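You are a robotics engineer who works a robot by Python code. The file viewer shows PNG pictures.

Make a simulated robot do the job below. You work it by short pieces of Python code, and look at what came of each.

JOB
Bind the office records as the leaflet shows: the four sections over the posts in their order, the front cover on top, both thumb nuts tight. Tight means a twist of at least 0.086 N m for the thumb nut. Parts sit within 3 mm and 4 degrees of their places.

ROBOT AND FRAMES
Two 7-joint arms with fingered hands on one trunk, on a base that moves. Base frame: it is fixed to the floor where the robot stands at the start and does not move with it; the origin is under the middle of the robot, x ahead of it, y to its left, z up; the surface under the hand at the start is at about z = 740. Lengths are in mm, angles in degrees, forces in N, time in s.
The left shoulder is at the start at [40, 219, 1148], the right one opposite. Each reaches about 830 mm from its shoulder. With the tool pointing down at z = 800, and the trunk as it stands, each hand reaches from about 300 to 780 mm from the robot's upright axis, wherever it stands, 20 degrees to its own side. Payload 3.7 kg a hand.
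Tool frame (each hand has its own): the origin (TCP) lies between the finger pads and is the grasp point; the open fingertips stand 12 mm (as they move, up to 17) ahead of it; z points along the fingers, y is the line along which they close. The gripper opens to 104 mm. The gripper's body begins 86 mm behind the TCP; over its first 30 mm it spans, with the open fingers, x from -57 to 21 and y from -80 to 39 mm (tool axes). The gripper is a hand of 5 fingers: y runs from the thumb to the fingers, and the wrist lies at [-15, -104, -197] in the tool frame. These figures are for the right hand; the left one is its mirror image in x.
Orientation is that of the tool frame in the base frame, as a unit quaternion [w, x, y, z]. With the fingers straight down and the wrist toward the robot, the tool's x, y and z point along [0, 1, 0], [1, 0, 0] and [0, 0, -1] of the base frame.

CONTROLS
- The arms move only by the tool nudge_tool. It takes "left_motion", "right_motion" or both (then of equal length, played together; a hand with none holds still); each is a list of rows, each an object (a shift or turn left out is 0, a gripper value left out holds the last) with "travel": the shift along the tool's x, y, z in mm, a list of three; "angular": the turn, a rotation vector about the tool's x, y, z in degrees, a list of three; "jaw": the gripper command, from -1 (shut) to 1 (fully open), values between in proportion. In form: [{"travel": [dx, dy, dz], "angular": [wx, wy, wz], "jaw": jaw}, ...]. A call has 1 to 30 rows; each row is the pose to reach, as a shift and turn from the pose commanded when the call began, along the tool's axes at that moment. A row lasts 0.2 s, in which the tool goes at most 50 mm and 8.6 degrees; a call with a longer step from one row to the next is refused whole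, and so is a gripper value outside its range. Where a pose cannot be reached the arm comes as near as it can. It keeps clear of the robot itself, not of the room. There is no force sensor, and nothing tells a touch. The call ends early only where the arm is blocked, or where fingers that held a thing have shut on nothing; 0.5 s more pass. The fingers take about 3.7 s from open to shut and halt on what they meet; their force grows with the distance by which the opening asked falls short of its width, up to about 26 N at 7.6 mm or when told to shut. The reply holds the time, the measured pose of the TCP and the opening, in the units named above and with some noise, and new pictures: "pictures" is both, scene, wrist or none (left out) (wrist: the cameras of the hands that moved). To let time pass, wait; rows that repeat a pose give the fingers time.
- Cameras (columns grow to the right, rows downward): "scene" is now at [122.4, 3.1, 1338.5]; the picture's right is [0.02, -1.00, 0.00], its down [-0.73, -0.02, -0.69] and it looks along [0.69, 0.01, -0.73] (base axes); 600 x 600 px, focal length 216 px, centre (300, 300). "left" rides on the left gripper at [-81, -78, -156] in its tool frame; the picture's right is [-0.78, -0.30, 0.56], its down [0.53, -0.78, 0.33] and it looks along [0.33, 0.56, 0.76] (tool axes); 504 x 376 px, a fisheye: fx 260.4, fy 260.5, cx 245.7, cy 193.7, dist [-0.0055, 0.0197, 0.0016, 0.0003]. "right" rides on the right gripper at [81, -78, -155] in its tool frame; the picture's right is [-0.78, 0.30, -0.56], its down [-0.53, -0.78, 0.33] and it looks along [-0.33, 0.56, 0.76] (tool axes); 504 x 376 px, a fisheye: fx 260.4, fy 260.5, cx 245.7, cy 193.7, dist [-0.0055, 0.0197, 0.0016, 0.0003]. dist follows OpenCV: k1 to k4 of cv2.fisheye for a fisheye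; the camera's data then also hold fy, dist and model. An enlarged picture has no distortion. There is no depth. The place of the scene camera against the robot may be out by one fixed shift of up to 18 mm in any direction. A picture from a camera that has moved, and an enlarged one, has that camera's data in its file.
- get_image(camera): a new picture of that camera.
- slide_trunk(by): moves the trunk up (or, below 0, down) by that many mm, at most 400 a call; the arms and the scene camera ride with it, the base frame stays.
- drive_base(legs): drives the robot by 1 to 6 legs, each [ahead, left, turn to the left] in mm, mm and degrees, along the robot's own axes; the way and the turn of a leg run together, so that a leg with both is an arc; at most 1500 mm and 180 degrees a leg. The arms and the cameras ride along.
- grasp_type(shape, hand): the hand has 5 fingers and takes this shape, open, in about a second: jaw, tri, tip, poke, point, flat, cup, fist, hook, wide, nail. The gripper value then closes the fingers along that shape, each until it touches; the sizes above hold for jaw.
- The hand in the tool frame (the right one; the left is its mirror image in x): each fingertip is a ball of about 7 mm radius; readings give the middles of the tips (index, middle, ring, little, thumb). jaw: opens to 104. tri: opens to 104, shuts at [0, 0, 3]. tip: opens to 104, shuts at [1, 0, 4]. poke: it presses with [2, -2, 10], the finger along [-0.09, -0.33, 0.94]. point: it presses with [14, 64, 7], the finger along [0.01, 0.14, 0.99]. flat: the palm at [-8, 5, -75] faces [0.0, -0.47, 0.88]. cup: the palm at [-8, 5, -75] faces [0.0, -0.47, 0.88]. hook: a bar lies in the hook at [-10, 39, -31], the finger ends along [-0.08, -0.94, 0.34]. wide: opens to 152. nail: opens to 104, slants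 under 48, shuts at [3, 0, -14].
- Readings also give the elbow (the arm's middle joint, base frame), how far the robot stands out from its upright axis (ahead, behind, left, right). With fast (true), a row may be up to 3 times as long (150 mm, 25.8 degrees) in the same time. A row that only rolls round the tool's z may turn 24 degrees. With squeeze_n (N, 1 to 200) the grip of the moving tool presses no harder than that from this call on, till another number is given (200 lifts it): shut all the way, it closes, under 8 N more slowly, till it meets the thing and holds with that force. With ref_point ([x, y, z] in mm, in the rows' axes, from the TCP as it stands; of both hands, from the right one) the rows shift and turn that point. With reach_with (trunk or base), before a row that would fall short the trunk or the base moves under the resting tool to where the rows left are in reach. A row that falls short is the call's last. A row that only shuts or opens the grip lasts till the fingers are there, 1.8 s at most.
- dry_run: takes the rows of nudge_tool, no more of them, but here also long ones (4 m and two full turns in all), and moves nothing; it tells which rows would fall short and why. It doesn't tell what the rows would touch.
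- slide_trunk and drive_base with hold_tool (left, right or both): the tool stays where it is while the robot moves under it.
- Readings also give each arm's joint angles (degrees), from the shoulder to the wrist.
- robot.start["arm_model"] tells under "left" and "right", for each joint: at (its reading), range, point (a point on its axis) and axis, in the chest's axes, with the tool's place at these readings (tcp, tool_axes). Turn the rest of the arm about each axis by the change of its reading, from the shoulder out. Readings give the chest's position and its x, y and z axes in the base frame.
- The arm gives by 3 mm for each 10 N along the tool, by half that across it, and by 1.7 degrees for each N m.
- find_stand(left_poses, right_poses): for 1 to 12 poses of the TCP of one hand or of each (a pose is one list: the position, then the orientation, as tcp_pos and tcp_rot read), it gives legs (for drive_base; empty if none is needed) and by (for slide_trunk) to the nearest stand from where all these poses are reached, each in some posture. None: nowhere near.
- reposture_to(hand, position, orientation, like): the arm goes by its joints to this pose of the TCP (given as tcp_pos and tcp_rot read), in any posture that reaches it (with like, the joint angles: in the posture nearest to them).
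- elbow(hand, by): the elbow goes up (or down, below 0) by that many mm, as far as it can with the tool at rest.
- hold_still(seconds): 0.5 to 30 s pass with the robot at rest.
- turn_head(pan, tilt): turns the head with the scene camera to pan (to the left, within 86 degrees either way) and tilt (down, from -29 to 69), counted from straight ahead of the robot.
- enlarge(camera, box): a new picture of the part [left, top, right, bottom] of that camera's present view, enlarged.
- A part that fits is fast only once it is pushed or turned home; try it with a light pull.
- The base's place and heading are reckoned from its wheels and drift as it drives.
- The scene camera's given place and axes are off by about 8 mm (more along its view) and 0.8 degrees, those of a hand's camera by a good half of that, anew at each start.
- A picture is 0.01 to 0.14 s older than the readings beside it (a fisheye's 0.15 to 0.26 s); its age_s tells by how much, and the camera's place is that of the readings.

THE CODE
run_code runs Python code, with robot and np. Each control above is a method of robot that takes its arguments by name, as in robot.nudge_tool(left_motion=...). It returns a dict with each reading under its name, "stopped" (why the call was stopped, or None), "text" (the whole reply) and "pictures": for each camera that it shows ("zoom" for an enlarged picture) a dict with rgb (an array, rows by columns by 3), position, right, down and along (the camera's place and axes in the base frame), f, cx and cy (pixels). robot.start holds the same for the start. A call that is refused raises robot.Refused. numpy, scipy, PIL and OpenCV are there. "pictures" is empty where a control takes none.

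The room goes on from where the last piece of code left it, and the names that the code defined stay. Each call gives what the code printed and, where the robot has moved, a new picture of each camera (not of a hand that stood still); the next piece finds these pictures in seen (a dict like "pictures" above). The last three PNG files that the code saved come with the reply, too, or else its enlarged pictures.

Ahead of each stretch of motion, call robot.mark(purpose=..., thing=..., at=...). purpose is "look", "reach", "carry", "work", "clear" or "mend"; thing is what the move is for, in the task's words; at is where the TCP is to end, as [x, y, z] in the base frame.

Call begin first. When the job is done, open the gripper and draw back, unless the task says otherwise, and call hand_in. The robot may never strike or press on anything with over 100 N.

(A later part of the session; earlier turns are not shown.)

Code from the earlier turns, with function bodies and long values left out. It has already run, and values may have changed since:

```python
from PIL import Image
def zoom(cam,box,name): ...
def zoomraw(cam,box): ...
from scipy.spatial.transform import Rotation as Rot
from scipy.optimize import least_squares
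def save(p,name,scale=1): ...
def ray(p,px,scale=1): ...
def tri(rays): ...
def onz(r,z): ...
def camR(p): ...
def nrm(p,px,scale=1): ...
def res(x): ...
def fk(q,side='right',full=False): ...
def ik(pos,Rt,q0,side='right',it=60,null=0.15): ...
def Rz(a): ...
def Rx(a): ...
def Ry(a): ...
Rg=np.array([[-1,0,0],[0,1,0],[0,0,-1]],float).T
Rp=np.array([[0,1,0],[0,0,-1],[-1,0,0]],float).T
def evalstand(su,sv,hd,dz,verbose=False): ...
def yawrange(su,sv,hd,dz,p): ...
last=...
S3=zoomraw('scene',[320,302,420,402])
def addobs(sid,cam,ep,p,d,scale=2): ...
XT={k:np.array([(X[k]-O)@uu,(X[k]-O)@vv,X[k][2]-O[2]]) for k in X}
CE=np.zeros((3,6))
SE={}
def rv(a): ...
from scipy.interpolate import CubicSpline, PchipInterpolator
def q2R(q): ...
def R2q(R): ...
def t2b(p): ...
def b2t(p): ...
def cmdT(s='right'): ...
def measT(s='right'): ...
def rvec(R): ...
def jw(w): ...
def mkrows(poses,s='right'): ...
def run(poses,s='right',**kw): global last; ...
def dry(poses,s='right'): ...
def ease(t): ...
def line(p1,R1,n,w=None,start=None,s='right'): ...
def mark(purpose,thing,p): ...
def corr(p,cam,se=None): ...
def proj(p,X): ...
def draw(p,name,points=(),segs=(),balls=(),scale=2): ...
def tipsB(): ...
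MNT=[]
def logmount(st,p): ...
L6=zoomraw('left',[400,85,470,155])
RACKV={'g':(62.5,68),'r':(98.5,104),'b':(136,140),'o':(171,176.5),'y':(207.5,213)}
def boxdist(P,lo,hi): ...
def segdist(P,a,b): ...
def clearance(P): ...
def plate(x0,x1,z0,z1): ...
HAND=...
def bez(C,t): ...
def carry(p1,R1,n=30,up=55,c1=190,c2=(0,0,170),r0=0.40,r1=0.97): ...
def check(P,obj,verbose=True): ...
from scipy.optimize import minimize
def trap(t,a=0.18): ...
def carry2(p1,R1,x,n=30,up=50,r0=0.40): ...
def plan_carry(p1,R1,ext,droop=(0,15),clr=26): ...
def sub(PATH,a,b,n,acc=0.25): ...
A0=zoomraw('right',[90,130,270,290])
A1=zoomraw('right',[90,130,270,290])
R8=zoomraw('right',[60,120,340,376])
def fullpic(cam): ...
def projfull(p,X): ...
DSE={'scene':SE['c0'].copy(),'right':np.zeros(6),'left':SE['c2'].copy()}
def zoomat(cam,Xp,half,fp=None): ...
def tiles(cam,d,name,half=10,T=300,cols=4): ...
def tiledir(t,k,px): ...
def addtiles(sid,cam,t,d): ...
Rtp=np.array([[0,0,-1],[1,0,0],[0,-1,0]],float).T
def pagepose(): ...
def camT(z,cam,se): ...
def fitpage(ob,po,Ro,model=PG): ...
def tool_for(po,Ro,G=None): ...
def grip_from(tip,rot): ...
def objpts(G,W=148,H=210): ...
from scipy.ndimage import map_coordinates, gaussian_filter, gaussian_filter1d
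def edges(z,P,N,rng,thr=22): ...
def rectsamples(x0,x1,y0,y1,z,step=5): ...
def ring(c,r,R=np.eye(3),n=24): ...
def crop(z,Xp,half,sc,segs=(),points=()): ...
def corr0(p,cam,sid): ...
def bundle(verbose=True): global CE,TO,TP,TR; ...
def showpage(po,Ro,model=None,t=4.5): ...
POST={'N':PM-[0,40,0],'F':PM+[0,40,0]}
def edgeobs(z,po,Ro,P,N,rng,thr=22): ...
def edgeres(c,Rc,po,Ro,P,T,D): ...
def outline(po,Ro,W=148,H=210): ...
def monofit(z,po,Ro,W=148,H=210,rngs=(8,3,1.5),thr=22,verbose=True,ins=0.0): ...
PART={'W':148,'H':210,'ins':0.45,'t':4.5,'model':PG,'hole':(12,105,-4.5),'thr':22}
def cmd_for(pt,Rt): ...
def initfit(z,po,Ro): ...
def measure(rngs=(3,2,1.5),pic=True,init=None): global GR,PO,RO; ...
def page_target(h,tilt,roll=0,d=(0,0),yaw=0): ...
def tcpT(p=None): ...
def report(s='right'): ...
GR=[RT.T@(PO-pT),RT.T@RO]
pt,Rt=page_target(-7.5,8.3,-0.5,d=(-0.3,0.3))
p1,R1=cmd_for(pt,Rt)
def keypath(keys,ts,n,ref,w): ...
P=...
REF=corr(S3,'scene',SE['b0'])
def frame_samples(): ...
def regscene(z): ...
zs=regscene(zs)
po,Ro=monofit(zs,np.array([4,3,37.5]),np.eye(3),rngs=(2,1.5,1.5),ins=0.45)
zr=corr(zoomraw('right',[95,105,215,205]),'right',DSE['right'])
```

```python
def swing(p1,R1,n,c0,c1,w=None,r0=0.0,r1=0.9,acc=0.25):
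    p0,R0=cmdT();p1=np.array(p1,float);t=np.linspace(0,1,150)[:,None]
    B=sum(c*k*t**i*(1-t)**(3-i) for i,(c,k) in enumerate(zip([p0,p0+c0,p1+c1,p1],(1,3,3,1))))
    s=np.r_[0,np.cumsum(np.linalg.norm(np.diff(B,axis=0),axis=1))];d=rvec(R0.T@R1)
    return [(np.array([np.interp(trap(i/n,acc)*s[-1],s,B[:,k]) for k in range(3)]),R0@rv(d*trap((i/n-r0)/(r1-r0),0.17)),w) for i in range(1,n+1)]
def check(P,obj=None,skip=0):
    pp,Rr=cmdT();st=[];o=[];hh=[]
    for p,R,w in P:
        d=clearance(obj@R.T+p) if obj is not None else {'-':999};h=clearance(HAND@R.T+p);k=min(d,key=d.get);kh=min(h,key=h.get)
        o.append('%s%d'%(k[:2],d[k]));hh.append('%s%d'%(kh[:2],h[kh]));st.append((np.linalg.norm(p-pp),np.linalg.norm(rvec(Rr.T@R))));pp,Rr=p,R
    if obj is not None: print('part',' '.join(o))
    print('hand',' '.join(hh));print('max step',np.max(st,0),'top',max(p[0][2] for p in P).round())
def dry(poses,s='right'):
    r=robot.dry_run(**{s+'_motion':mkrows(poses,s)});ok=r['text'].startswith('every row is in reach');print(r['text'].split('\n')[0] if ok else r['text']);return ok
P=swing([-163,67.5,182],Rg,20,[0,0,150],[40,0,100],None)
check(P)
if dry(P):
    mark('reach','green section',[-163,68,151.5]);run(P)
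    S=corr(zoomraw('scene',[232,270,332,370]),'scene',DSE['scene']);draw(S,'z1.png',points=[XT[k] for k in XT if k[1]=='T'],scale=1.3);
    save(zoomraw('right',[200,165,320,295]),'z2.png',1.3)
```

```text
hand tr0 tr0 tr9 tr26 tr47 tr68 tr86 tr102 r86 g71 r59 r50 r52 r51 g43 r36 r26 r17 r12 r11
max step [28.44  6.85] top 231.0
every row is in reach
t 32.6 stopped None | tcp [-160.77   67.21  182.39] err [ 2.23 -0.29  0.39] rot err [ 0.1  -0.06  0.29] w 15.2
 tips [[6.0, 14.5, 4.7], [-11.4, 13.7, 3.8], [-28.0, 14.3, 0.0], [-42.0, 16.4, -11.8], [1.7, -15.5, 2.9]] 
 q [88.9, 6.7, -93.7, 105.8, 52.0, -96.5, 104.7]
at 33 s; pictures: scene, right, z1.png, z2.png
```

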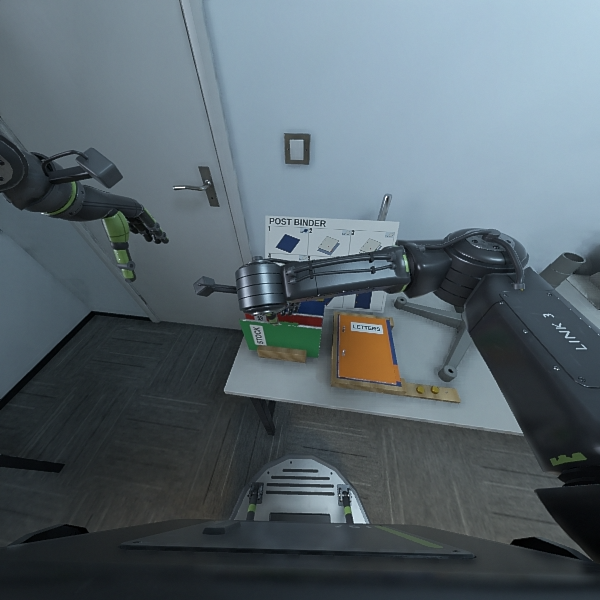

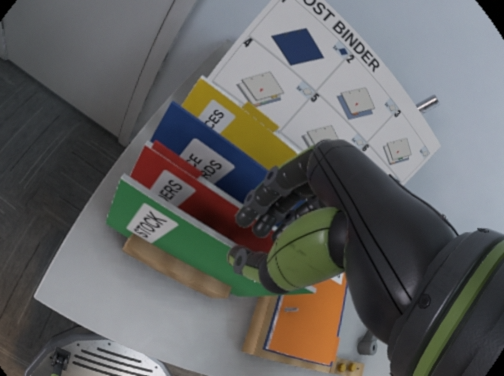

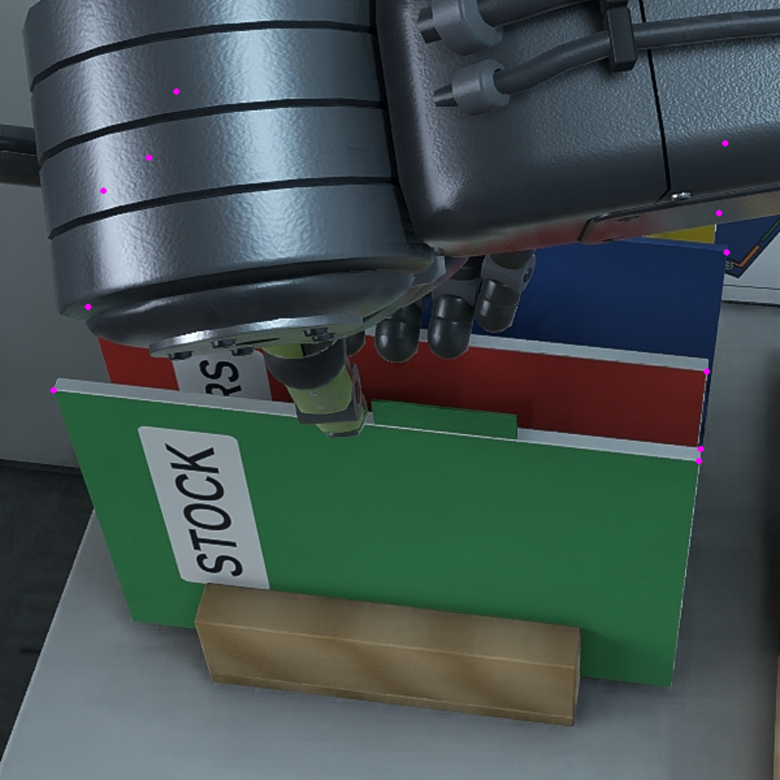

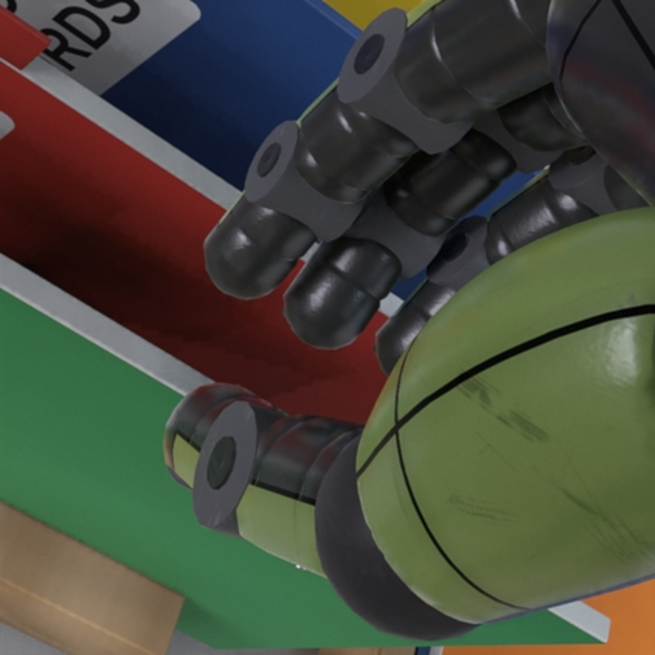

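```python
tm=np.mean([m[0] for m in MNT],0);Rm_=Rot.from_matrix([m[1] for m in MNT]).mean().as_matrix()
CAMT=[Rm_.T@(-tm+CE[1,:3]),Rm_.T@rv(CE[1,3:])];print(CAMT[0],len(MNT))
def intool(z):
    q=dict(z);q['position']=CAMT[0].copy();q['right'],q['down'],q['along']=CAMT[1].T;return q
def rackfit(k,W=148,H=210,ins=0.45,box=(90,140,340,320),thr=22):
    pc,Rc=cmdT();Ro=np.array([[0,0,1],[-1,0,0],[0,-1,0]],float).T;po=XT[k+'TR']-[0,0,W]
    z=intool(zoomraw('right',list(box)));a,B=monofit(z,Rc.T@(po-pc-[1.5,0,1]),Rc.T@Ro,W=W,H=H,rngs=(6,3,2,1.5),ins=ins,thr=thr)
    print('tcp in page',-B.T@a,'rot',rvec(B@Rtp.T));draw(z,'z1.png',segs=outline(a,B,W,H),balls=[(np.array(t),7) for t in last['right_fingertips']],scale=1.6)
    return a,B
a,B=rackfit('g')
```

```text
[  80.9   -80.87 -154.47] 9
edges 150 median res 0.02 inliers 134
tcp in page [175.1  110.62  -2.87] rot [-0.05 -0.08  0.22]
at 33 s; pictures: z1.png
```

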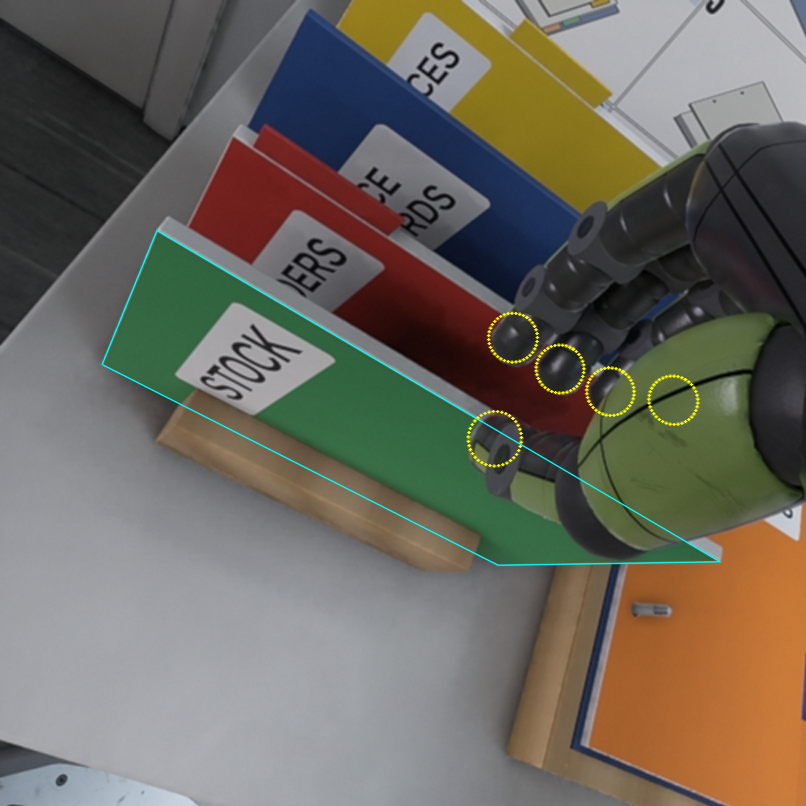

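```python
P=line([-163,68.3,150],Rg,6,10);P+=[(P[-1][0]+[0,0.7,0],Rg,0)]
P+=[(P[-1][0],Rg,0)]
run(P)
a,B=rackfit('g')
inrack=set('rby')
Gp=grip_from([144.5,109,-3.6],[-10,-3,6])
p1,R1=tool_for(*page_target(16,5.5),Gp);p1=p1-[2.5,0.7,3.5];print(p1,rvec(R1@Rp.T))
def carry2(p1,R1,x,n=30,up=50,r0=0.36):
    p0,R0=cmdT();a=p0+[0,0,up];p1=np.array(p1,float)
    C=np.array([a,a+[0,0,abs(x[0])+30],x[1:4],p1+x[4:7],p1]);t=np.linspace(0,1,120)[:,None]
    B=sum(c*k*t**i*(1-t)**(4-i) for i,(c,k) in enumerate(zip(C,(1,4,6,4,1))))
    pts=np.vstack([p0,B]);s=np.r_[0,np.cumsum(np.linalg.norm(np.diff(pts,axis=0),axis=1))];d=rvec(R0.T@R1);out=[]
    for i in range(1,n+1):
        t=i/n;ss=trap(t,0.22)*s[-1]
        out.append((np.array([np.interp(ss,s,pts[:,k]) for k in range(3)]),R0@rv(d*trap((t-r0)/(0.985-r0),0.17)),None))
    return out,s[-1],B
P=plan_carry(p1,R1,(-111,100,-6,144),droop=(0,13))
check(P,objpts(Gp));dry(P)
print(min(np.linalg.norm(p+R@[81,-78,-155]-b2t(L6['position'])) for p,R,w in P))
```

```text
t 35.5 stopped None | tcp [-161.2    67.77  151.59] err [ 1.8  -1.23  1.59] rot err [0.16 0.04 0.55] w 0.0
 tips [[6.0, 5.7, 3.9], [-10.4, 6.1, 3.5], [-27.7, 6.1, 1.5], [-42.0, 3.9, -11.3], [0.1, -8.1, 3.6]] 
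 q [85.7, 6.8, -96.6, 104.9, 48.1, -94.2, 105.4]
edges 154 median res 0.026 inliers 146
tcp in page [142.6  107.51  -4.81] rot [0.13 0.05 0.74]
[145.13 111.38  87.3 ] [ 6.13  4.51 -2.71]
[ 84.45 100.48  75.84 399.84  28.7  -33.7  171.36] 585.3770759303884 904.4598806044852
part r0 r0 r0 r0 r0 r0 r0 r0 r0 r0 r0 r0 r2 r9 r14 r17 r17 r17 r19 b26 b30 tr27 tr18 tr10 tr5 tr7 tr11 tr15 tr16 tr16
hand r9 r9 r9 r9 r21 r41 r62 r82 r98 r112 r122 r130 r135 b140 b146 b152 b158 b164 tr166 tr144 tr121 tr97 tr74 tr51 tr29 tr11 tr1 tr0 tr0 tr0
max step [25.    7.76] top 315.0
every row is in reach
125.2229522830641
at 36 s; pictures: scene, right, z1.png
```

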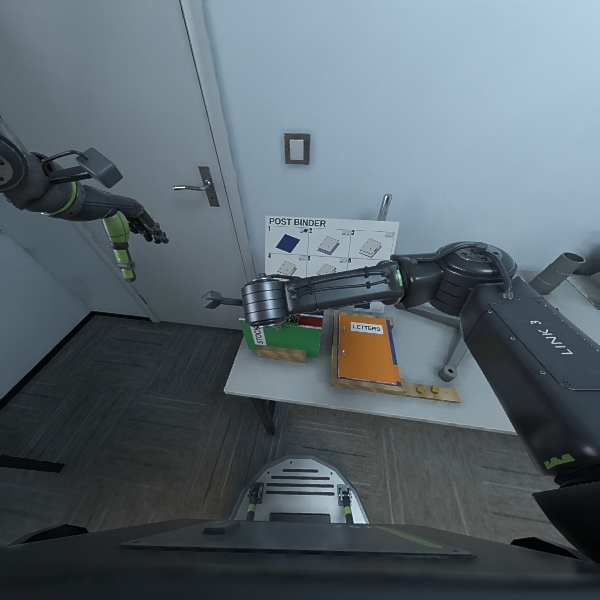

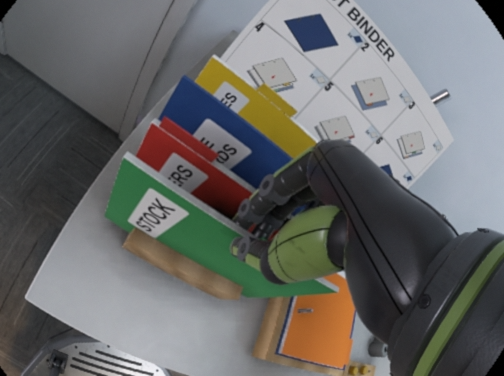

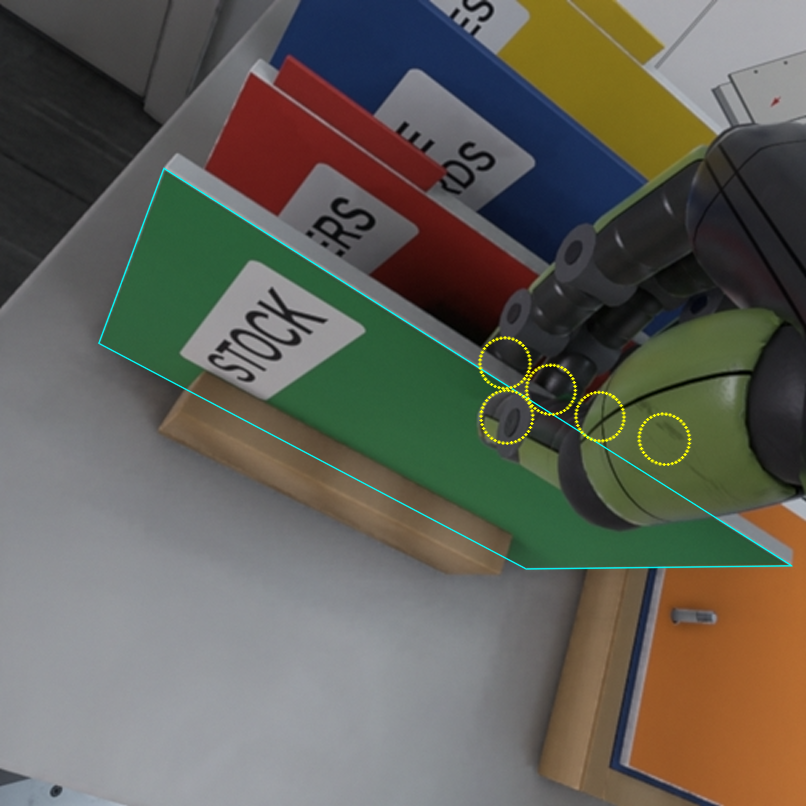

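```python
STACK=37.5
def clearance(P):
    d={}
    for k in inrack: d[k]=boxdist(P,[-266,RACKV[k][0],0],[-50,RACKV[k][1],174 if k=='b' else 170]).min()
    d['rack']=boxdist(P,[-228,46,0],[-88,230,45]).min()
    d['tray']=min(boxdist(P,[-12,-12,0],[178,229,STACK]).min(),boxdist(P,[13,65,0],[19,151,61.3]).min())
    n=np.array([0,-274,142.]);n/=np.linalg.norm(n);d['leaf']=((P-[0,268,5])@n).min()
    return d
def plan_carry(p1,R1,ext,clr=22):
    base=np.array([[x,-2.5,z] for x in np.linspace(ext[0],ext[1],21) for z in np.linspace(ext[2],ext[3],15) if x in ext[:2] or z==ext[3]])
    def cl(p,R):
        g=max(0,-R[2,1]);pts=np.vstack([base@(R@rv(a)).T+p for a in([-6*g,0,0],[-2-10*g,-4*min(1,3*g),9])]);return clearance(pts)
    def cost(x):
        P,L,B=carry2(p1,R1,x);c=L+40*(np.diff(B,2,axis=0)**2).sum()
        for i,(p,R,w) in enumerate(P[6:]):
            for k,v in cl(p,R).items(): c+=0.6*max(0,(clr if k!='tray' else 12)-v)**2
            c+=0.6*max(0,clr-clearance(HAND@R.T+p)['leaf'])**2
        return c
    p0=cmdT()[0]
    s=minimize(cost,[150,0,p0[1]-20,420,30,0,170],method='Powell',options={'maxfev':900,'xtol':1,'ftol':1e-3})
    P,L,B=carry2(p1,R1,s.x);print(s.x,L,s.fun);print('part',' '.join('%s%d'%(min(d,key=d.get)[:2],min(d.values())) for d in [cl(p,R) for p,R,w in P]));return P
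def measure(rngs=(3,2,1.5),pic=True,init=None):
    global GR,PO,RO
    po,Ro=pagepose();kw=dict(W=PART['W'],H=PART['H'],thr=PART['thr'])
    zs=regscene(corr(zoomraw('scene',[320,298,420,398]),'scene',DSE['scene']));po,Ro=init or initfit(zs,po,Ro);pm,Rm=monofit(zs,po,Ro,rngs=rngs,ins=PART['ins'],**kw);showpage(pm,Rm,PART['model'],PART['t'])
    PO,RO=pm,Rm;pT,RT=tcpT();GR=[RT.T@(PO-pT),RT.T@RO];print('tcp',pT,'tcp in page',RO.T@(pT-PO),'rot in tool',rvec(RT.T@RO@Rtp.T))
    try:
        z=intool(zoomraw('right',[90,120,345,320]));a,B=monofit(z,GR[0]+[-1,-1.5,-0.5],GR[1],rngs=(8,4,2,1.5),ins=PART.get('insr',0.45),**kw);print('hand cam: tcp in page',-B.T@a,'rot',rvec(B@Rtp.T))
    except Exception as e: print('hand cam fit failed')
    if pic:
        ims=[]
        for k in 'FN':
            z=corr(zoomat('scene',POST[k],20),'scene',DSE['scene']);z['cx']+=zs['shift'][0]*z['f'];z['cy']+=zs['shift'][1]*z['f'];ims.append(crop(z,POST[k],50,3,ring(POST[k],1.7)))
        a=np.vstack(ims);b=draw(zs,None,segs=outline(pm,Rm,PART['W'],PART['H']),scale=1)
        Image.fromarray(np.hstack([a,b])).save('z1.png')
PART['ins']=0.38
Gp=grip_from([143.5,106.5,-3.6],[-9.5,-3,6])
p1,R1=tool_for(*page_target(16,5.5),Gp);p1=p1-[2.5,0.7,3.5]
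P=plan_carry(p1,R1,(-108,103,-6,143));check(P)
```

```text
[  0.02 133.52 -81.86 205.22  11.01 -41.01 144.24] 486.555759053327 588.4042399389467
part ra0 ra0 ra0 ra0 ra1 r12 r20 ra24 ra26 ra26 ra27 ra28 tr28 tr21 tr24 tr32 tr38 tr41 r39 r30 r20 r21 tr21 tr12 tr8 tr7 tr10 tr13 tr13 tr13
hand r9 r9 r9 r9 r13 r27 r35 r42 r48 r54 r59 r63 r66 r72 r83 r96 r110 r125 tr121 tr112 tr101 tr88 tr74 tr57 tr39 tr23 tr12 tr6 tr2 tr0
max step [20.79  7.74] top 215.0
at 36 s; pictures: none, as the robot has not moved
```

```python
P=[(p+[0,0,14*np.sin(np.pi*((i+1)/30))**0.8*min(1,(i+1)/6)] if i<29 else p,R,w) for i,(p,R,w) in enumerate(P)]
print(np.array([p[0] for p in P[::3]]).round());check(P)
if dry(P):
    mark('carry','green section',[146,108,75]);run(P);GR=Gp;measure()
```

```text
[[-163.   69.  152.]
 [-163.   69.  180.]
 [-142.   59.  220.]
 [ -84.   37.  227.]
 [ -23.   21.  229.]
 [  38.   14.  225.]
 [  98.   25.  213.]
 [ 138.   60.  181.]
 [ 146.   94.  132.]
 [ 145.  107.   97.]]
hand r9 r9 r9 r9 r18 r35 r44 r51 r57 r62 r67 r71 r74 r80 r89 r101 r115 r129 tr134 tr124 tr113 tr99 tr84 tr65 tr46 tr30 tr18 tr10 tr4 tr0
max step [21.41  7.74] top 229.0
every row is in reach
t 42.4 stopped None | tcp [145.88 109.3   88.09] err [1.74 0.42 0.88] rot err [ 0.02 -0.25  0.4 ] w 1.3
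 tips [[7.5, -1.0, 3.2], [-11.8, 2.6, 3.6], [-28.1, 3.1, 1.0], [-41.9, 6.7, -12.0], [-3.2, -7.0, -0.1]] 
 q [51.5, 69.7, -83.2, 86.0, 148.7, -48.9, 69.6]
frame shift px [ 0.17 -0.75] spread [0.19 0.91]
edges 224 median res 0.051 inliers 224
holes underside - post tops [  0.79  -1.67 -26.96] [  0.99  -1.67 -26.89] rot [ 0.05 -0.2  -0.14]
tcp [146.63 109.58  90.71] tcp in page [142.11 108.54  51.45] rot in tool [-4.22 -2.58  6.07]
edges 152 median res 0.22 inliers 101
hand cam: tcp in page [141.94 104.09  49.29] rot [-3.71 -2.2   7.01]
at 42 s; pictures: scene, right, z1.png
```

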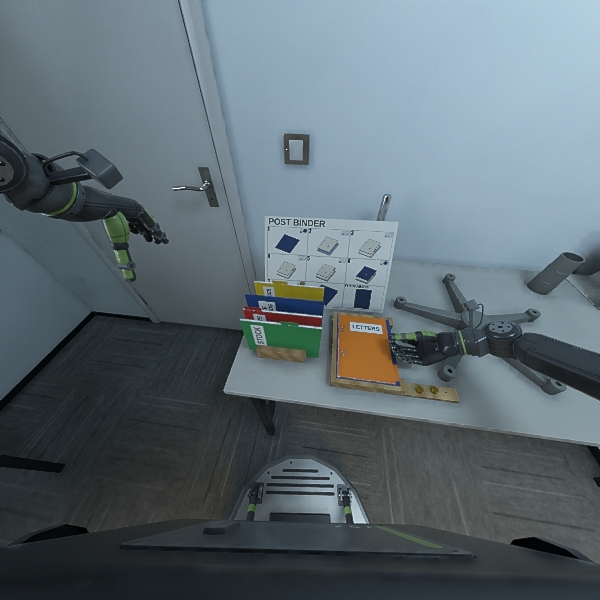

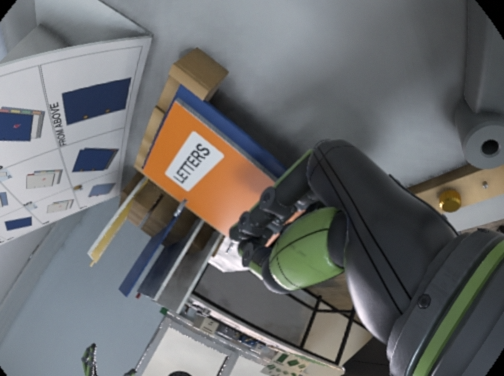

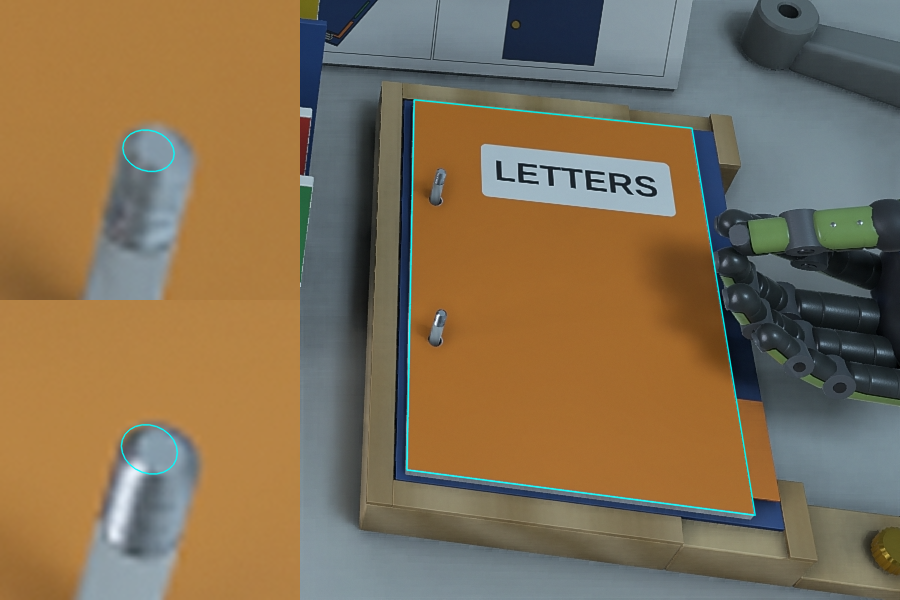

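```python
print(last['text'])
S=corr(zoomraw('scene',[232,270,332,370]),'scene',DSE['scene']);draw(S,'z1.png',points=[XT[k] for k in XT if k[1] in 'TB' or k.startswith('rack')],scale=2);
L=corr(zoomraw('left',[370,110,500,245]),'left',DSE['left']);draw(L,'z2.png',points=[XT[k] for k in XT if k[1] in 'T' or k.startswith('rack')],scale=1.6);
```

```text
time: 42.4
left_tcp_pos: [870.5, 429.4, 1088.1]
left_tcp_rot: [0.0, 0.832, 0.555, -0.001]
left_grip_width: 103.6
left_shape: jaw
left_fingertips: [[-6.7, 57.9, 3.3], [11.2, 59.3, 3.5], [27.7, 59.6, -0.4], [43.1, 57.3, -20.1], [-0.1, -58.9, 2.0]]
left_joint angles: [70.9, 61.5, -36.6, 118.5, 69.8, -101.5, 43.1]
left_elbow: [714.2, 710.1, 1111.1]
right_tcp_pos: [656.6, -70.4, 829.1]
right_tcp_rot: [0.692, -0.666, 0.149, -0.234]
right_grip_width: 1.3
right_shape: jaw
right_fingertips: [[7.5, -1.0, 3.2], [-11.8, 2.6, 3.6], [-28.1, 3.1, 1.0], [-41.9, 6.7, -12.0], [-3.2, -7.0, -0.1]]
right_joint angles: [51.5, 69.7, -83.2, 86.0, 148.7, -48.9, 69.6]
right_elbow: [276.4, -193.6, 1071.4]
right joints allow a turn about the tool's z of: [80.0, -160.0]
trunk travel left (down, up): [-385.0, 86.0]
robot x, y, heading: [341.3, 332.1, -22.4]
stands out: [527.0, 353.0, 570.0, 570.0]
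chest position: [344.3, 329.2, 1147.3]
chest axes: [[0.9235, -0.3837, -0.0014], [0.3837, 0.9235, 0.0003], [0.0011, -0.0008, 1.0]]
head pan, tilt: [1.3, 46.6]
at 42 s; pictures: z1.png, z2.png
```

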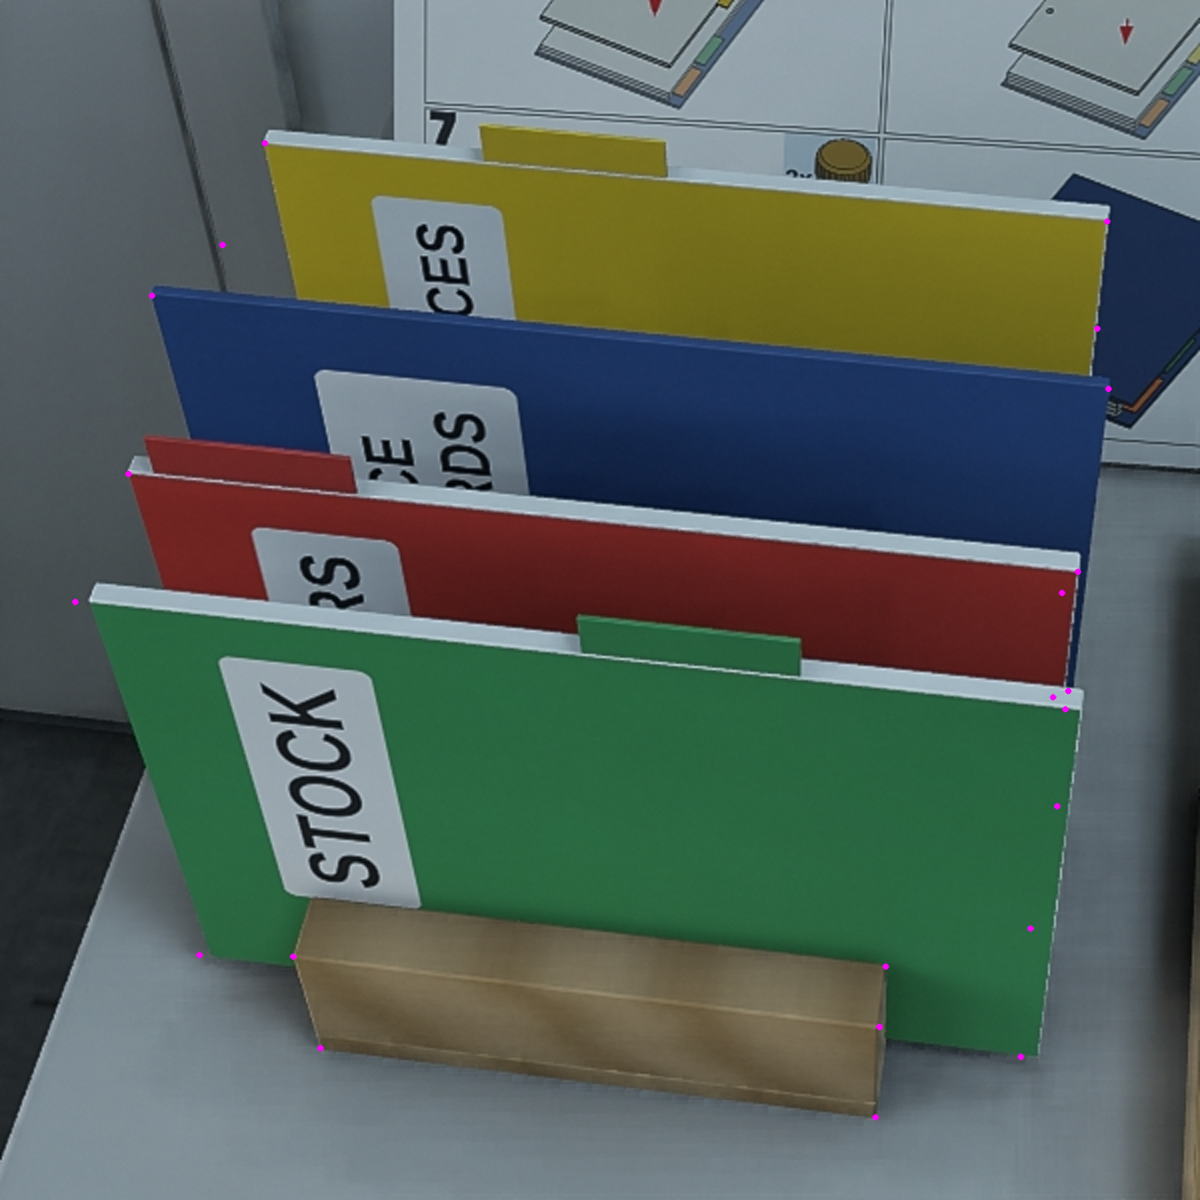

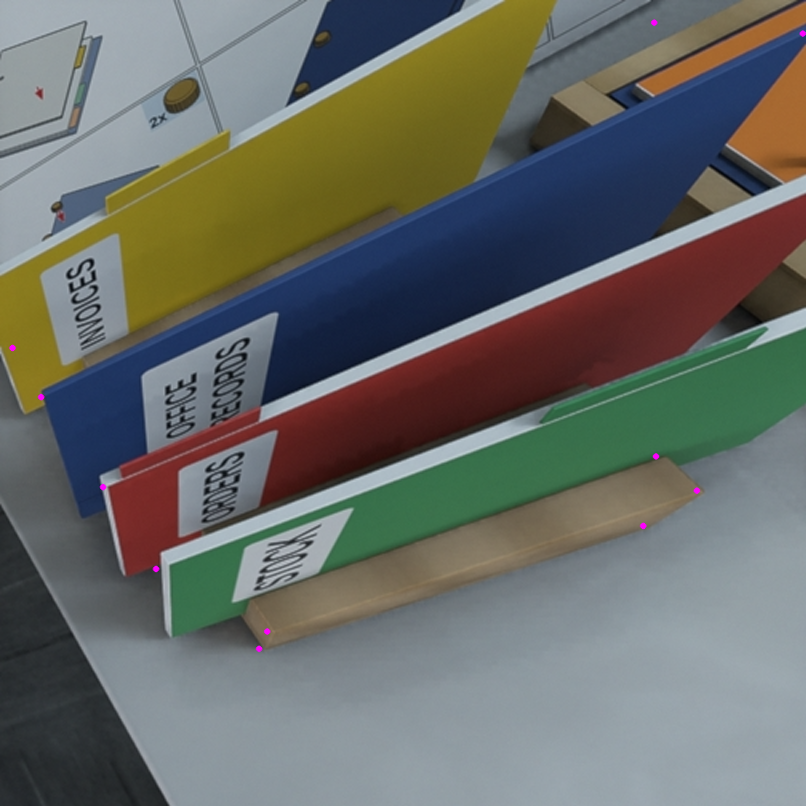

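```python
z=corr(zoomat('right',np.array([-88,173,40.]),22),'right',DSE['right']);z['rgb']=255*(z['rgb']/255.)**0.6
draw(z,'z1.png',segs=[(np.array([-88,171.1,52.]),np.array([-88,175.6,52.]))],scale=1.6);
z=dict(R8);z['rgb']=255*(R8['rgb'][90:200,80:190]/255.)**0.6;save(z,'z2.png',6)
```

```text
at 42 s; pictures: z1.png, z2.png
```

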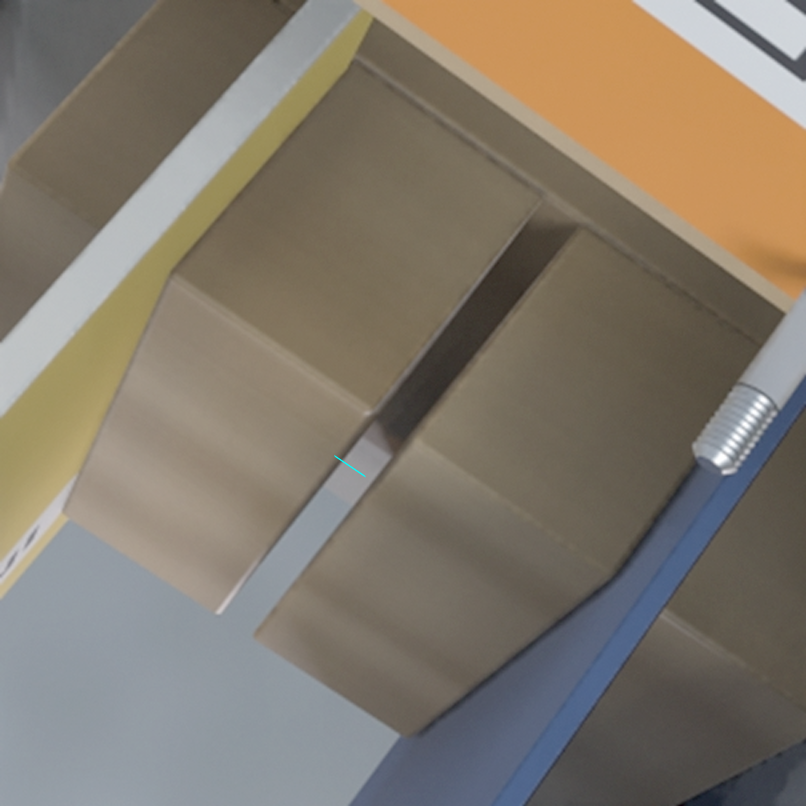

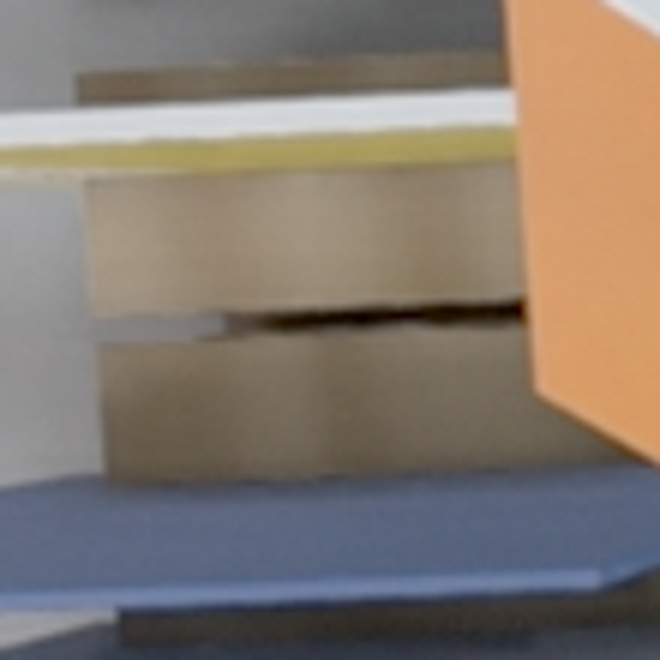

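```python
inrack=set('grby');XT['gTR']=XT['gTR']+[3,0.3,0];XT['gTL']=XT['gTL']+[3,0.3,0]
def reach_rack(p,n=24,w=13,down=32):
    p0,R0=cmdT();p=np.array(p,float);a=p+[0,0,down];t=np.linspace(0,1,150)[:,None]
    B=sum(c*k*t**i*(1-t)**(3-i) for i,(c,k) in enumerate(zip([p0,p0+[0,0,150],a+[0,0,85],a],(1,3,3,1))));B=np.vstack([B,p])
    s=np.r_[0,np.cumsum(np.linalg.norm(np.diff(B,axis=0),axis=1))];d=rvec(R0.T@Rg)
    tt=np.linspace(0,1,400);v=np.minimum(1,np.minimum(tt/0.2,((1-tt)/0.5)**1.3));c=np.cumsum(v);c/=c[-1]
    return [(np.array([np.interp(np.interp(i/n,tt,c)*s[-1],s,B[:,k]) for k in range(3)]),R0@rv(d*trap(i/n/0.74,0.15)),w) for i in range(1,n+1)]
P=reach_rack([-151,67.6,151.5],25,12)
check(P);print(np.array([p[0] for p in P[-10:]]).round())
if dry(P):
    mark('mend','green section',P[-1][0]);run(P);a,B=rackfit('g')
    S=corr(zoomraw('scene',[232,270,332,370]),'scene',DSE['scene']);draw(S,'z2.png',points=[XT[k] for k in XT if k[1]=='T'],scale=1.3);
```

```text
hand tr3 tr10 tr23 tr42 tr65 tr88 tr107 b96 b75 b59 r49 r50 g42 g32 g32 r30 r23 r14 r10 r10 r10 r10 r10 r10 r10
max step [27.3   7.66] top 230.0
[[-133.   70.  214.]
 [-145.   68.  203.]
 [-150.   68.  190.]
 [-151.   68.  179.]
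 [-151.   68.  169.]
 [-151.   68.  162.]
 [-151.   68.  157.]
 [-151.   68.  154.]
 [-151.   68.  152.]
 [-151.   68.  152.]]
every row is in reach
t 48.2 stopped None | tcp [-149.57   66.03  152.59] err [ 1.43 -1.57  1.09] rot err [ 0.14 -0.21  0.13] w 10.8
 tips [[6.4, 13.1, 3.4], [-11.1, 12.8, 4.0], [-27.8, 13.2, 0.4], [-41.7, 15.4, -11.7], [-1.3, -14.5, 2.8]] 
 q [95.3, 6.8, -105.6, 107.1, 55.2, -86.9, 112.1]
edges 154 median res 0.023 inliers 144
tcp in page [144.55 100.56  -3.44] rot [-0.04  0.29  0.08]
at 48 s; pictures: scene, right, z1.png, z2.png
```

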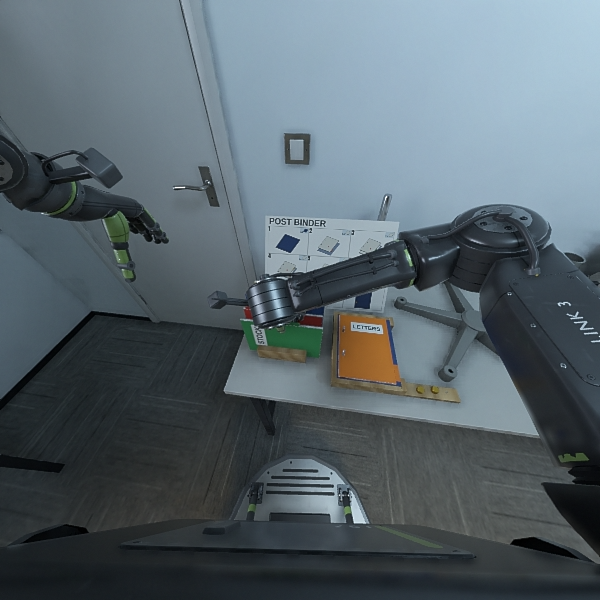

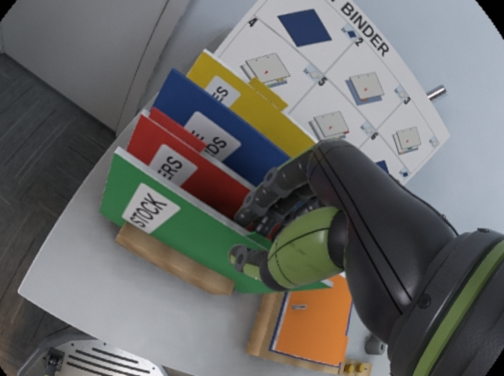

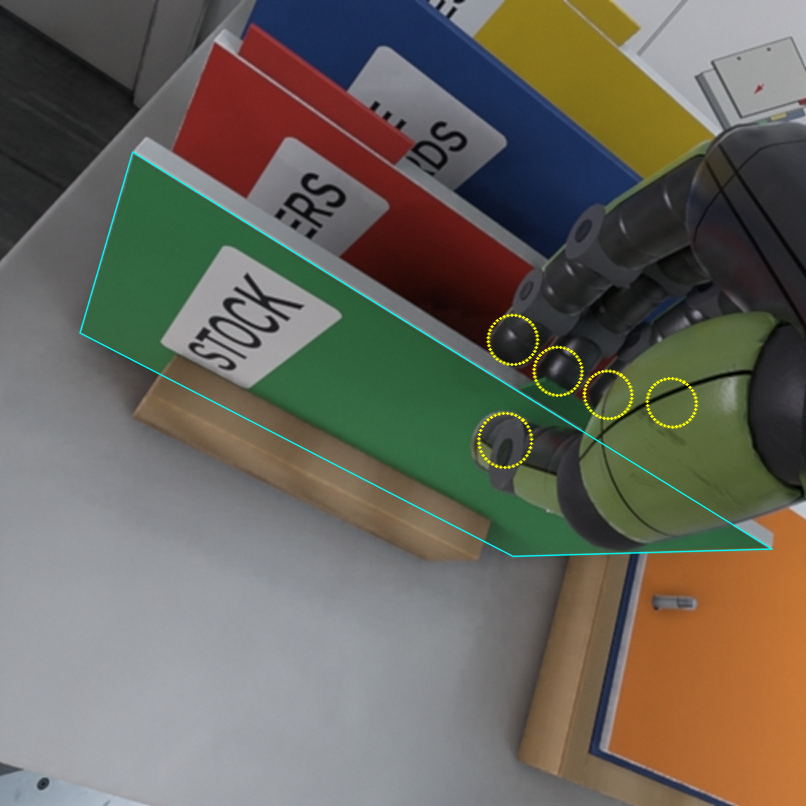

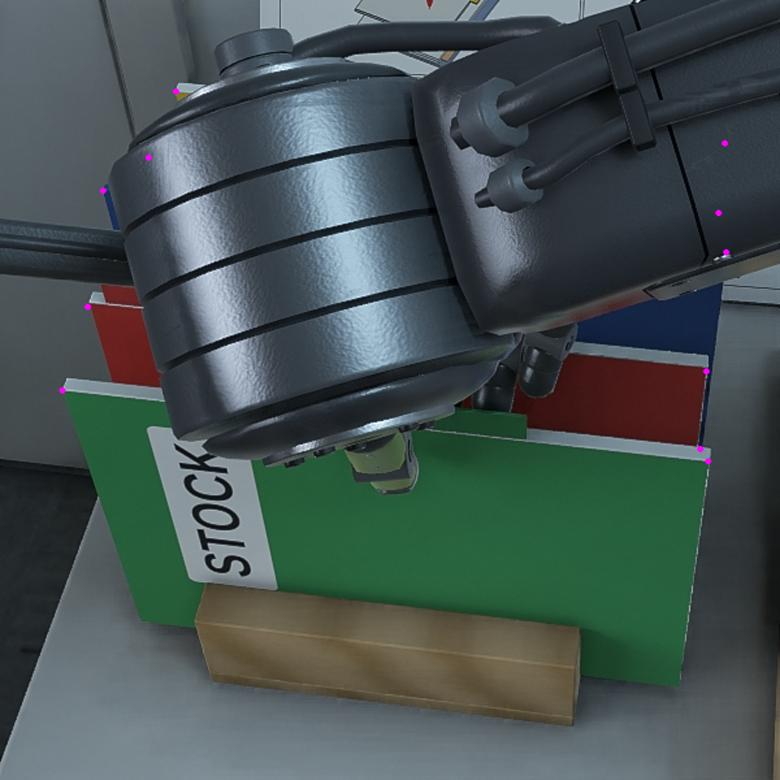

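```python
for zz in (A0,A1):
    g=grip_from([143,98,-5],[0,0,0]);z=intool(zz)
    o=edgeobs(z,g[0],g[1],*rectsamples(0.45,147.55,0.45,209.55,0,3)[:2],4)
    print('orange TF corner in tool',[ (lambda o,d:o+d*(y-o[1])/d[1])(*ray(z,px,1.5)) for y in(-5,-4) for px in ([(118,131)] if zz is A0 else [(869-756,127)])])
def ingrip(name='z1.png',box=(70,110,345,330)):
    global a,B
    z=intool(zoomraw('right',list(box)));a,B=monofit(z,a,B,W=PART['W'],H=PART['H'],rngs=(6,3,2,1.5),ins=PART.get('insr',0.45),thr=PART['thr'])
    print('tcp in page',-B.T@a,'rot',rvec(B@Rtp.T),'TF',a+B@[PART['W'],PART['H'],0])
    if name: draw(z,name,segs=outline(a,B,PART['W'],PART['H']),scale=1.3)
p=cmdT()[0];run([(p,Rg,0)]);ingrip();save(zoomraw('right',[215,195,305,285]),'z2.png',1.5)
```

```text
orange TF corner in tool [array([113.6 ,  -5.  ,  -4.22]), array([114.03,  -4.  ,  -2.24])]
orange TF corner in tool [array([114.43,  -5.  ,  -4.49]), array([114.87,  -4.  ,  -2.52])]
t 49.1 stopped None | tcp [-149.57   66.03  152.29] err [ 1.43 -1.57  0.79] rot err [ 0.08 -0.31  0.39] w 0.0
 tips [[4.8, 6.7, 4.5], [-11.8, 7.5, 3.9], [-28.8, 6.9, 0.4], [-43.0, 5.0, -11.7], [0.6, -8.4, 2.9]] 
 q [95.3, 6.7, -105.6, 107.1, 55.2, -86.8, 111.9]
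edges 160 median res 0.033 inliers 149
tcp in page [145.08  99.62  -5.68] rot [-0.75  0.3   0.16] TF [110.38  -5.42  -3.42]
at 49 s; pictures: scene, right, z1.png, z2.png
```

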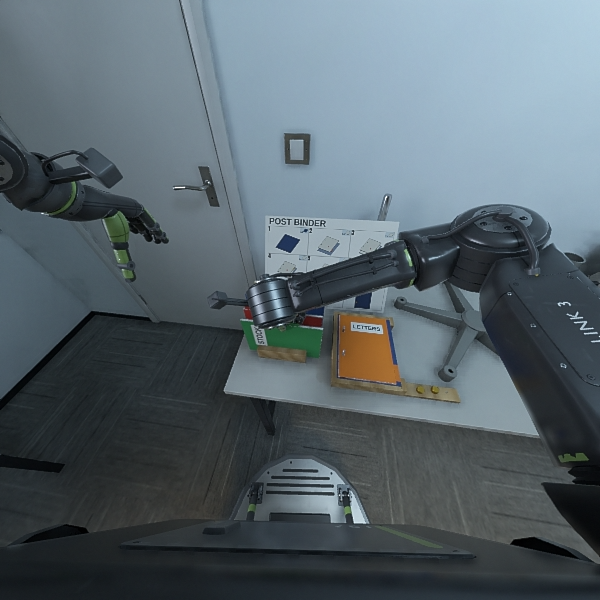

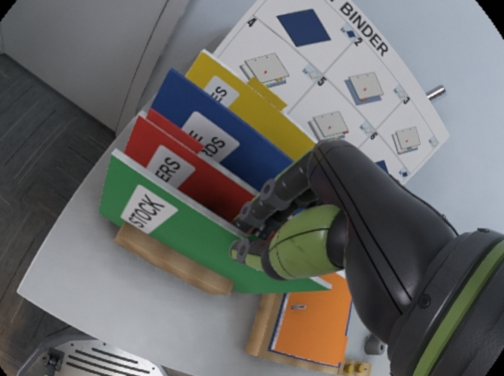

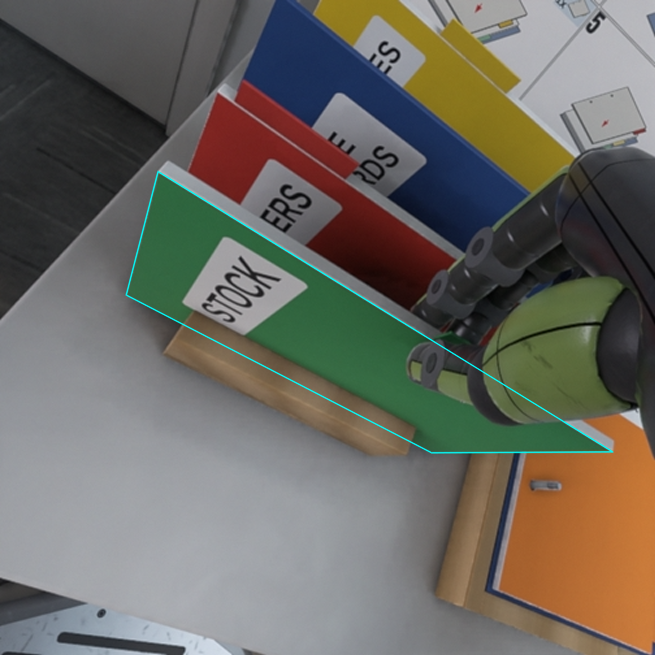

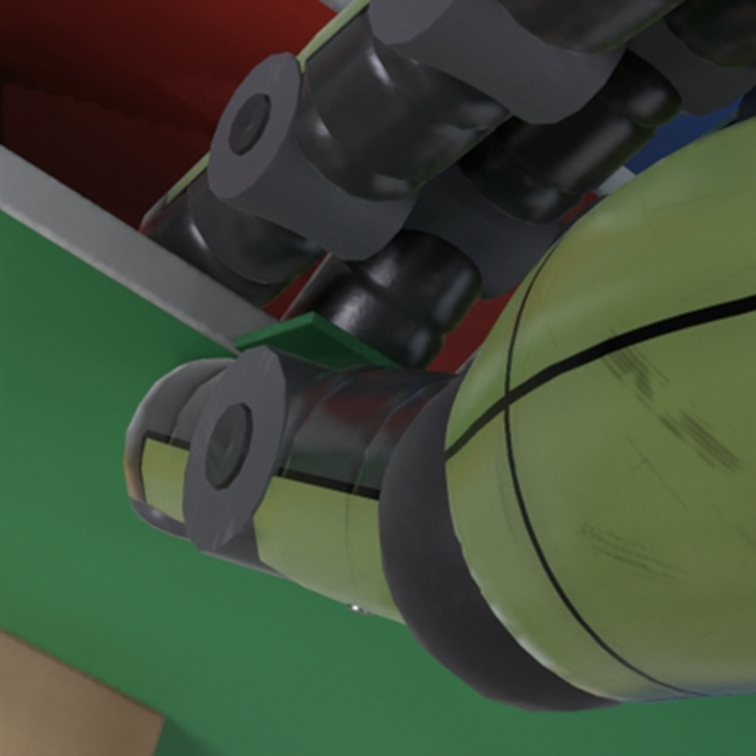

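```python
mark('carry','green section',[146,100,75])
run(line(cmdT()[0]+[0,1,26],Rg,7));ingrip();save(zoomraw('right',[215,195,305,285]),'z2.png',1.5)
```

```text
t 51.0 stopped None | tcp [-149.72   67.32  178.69] err [ 1.28 -1.28  1.19] rot err [-0.02 -0.26  0.39] w 0.0
 tips [[5.0, 6.0, 3.9], [-9.2, 5.6, 4.4], [-28.8, 6.9, 0.4], [-43.1, 3.3, -12.2], [0.6, -8.4, 2.9]] 
 q [98.4, 7.3, -103.4, 107.7, 58.8, -87.8, 110.5]
edges 204 median res 0.115 inliers 129
tcp in page [142.12  99.93  -5.61] rot [-1.13  1.59  0.68] TF [109.93  -4.44  -8.83]
at 51 s; pictures: scene, right, z1.png, z2.png
```

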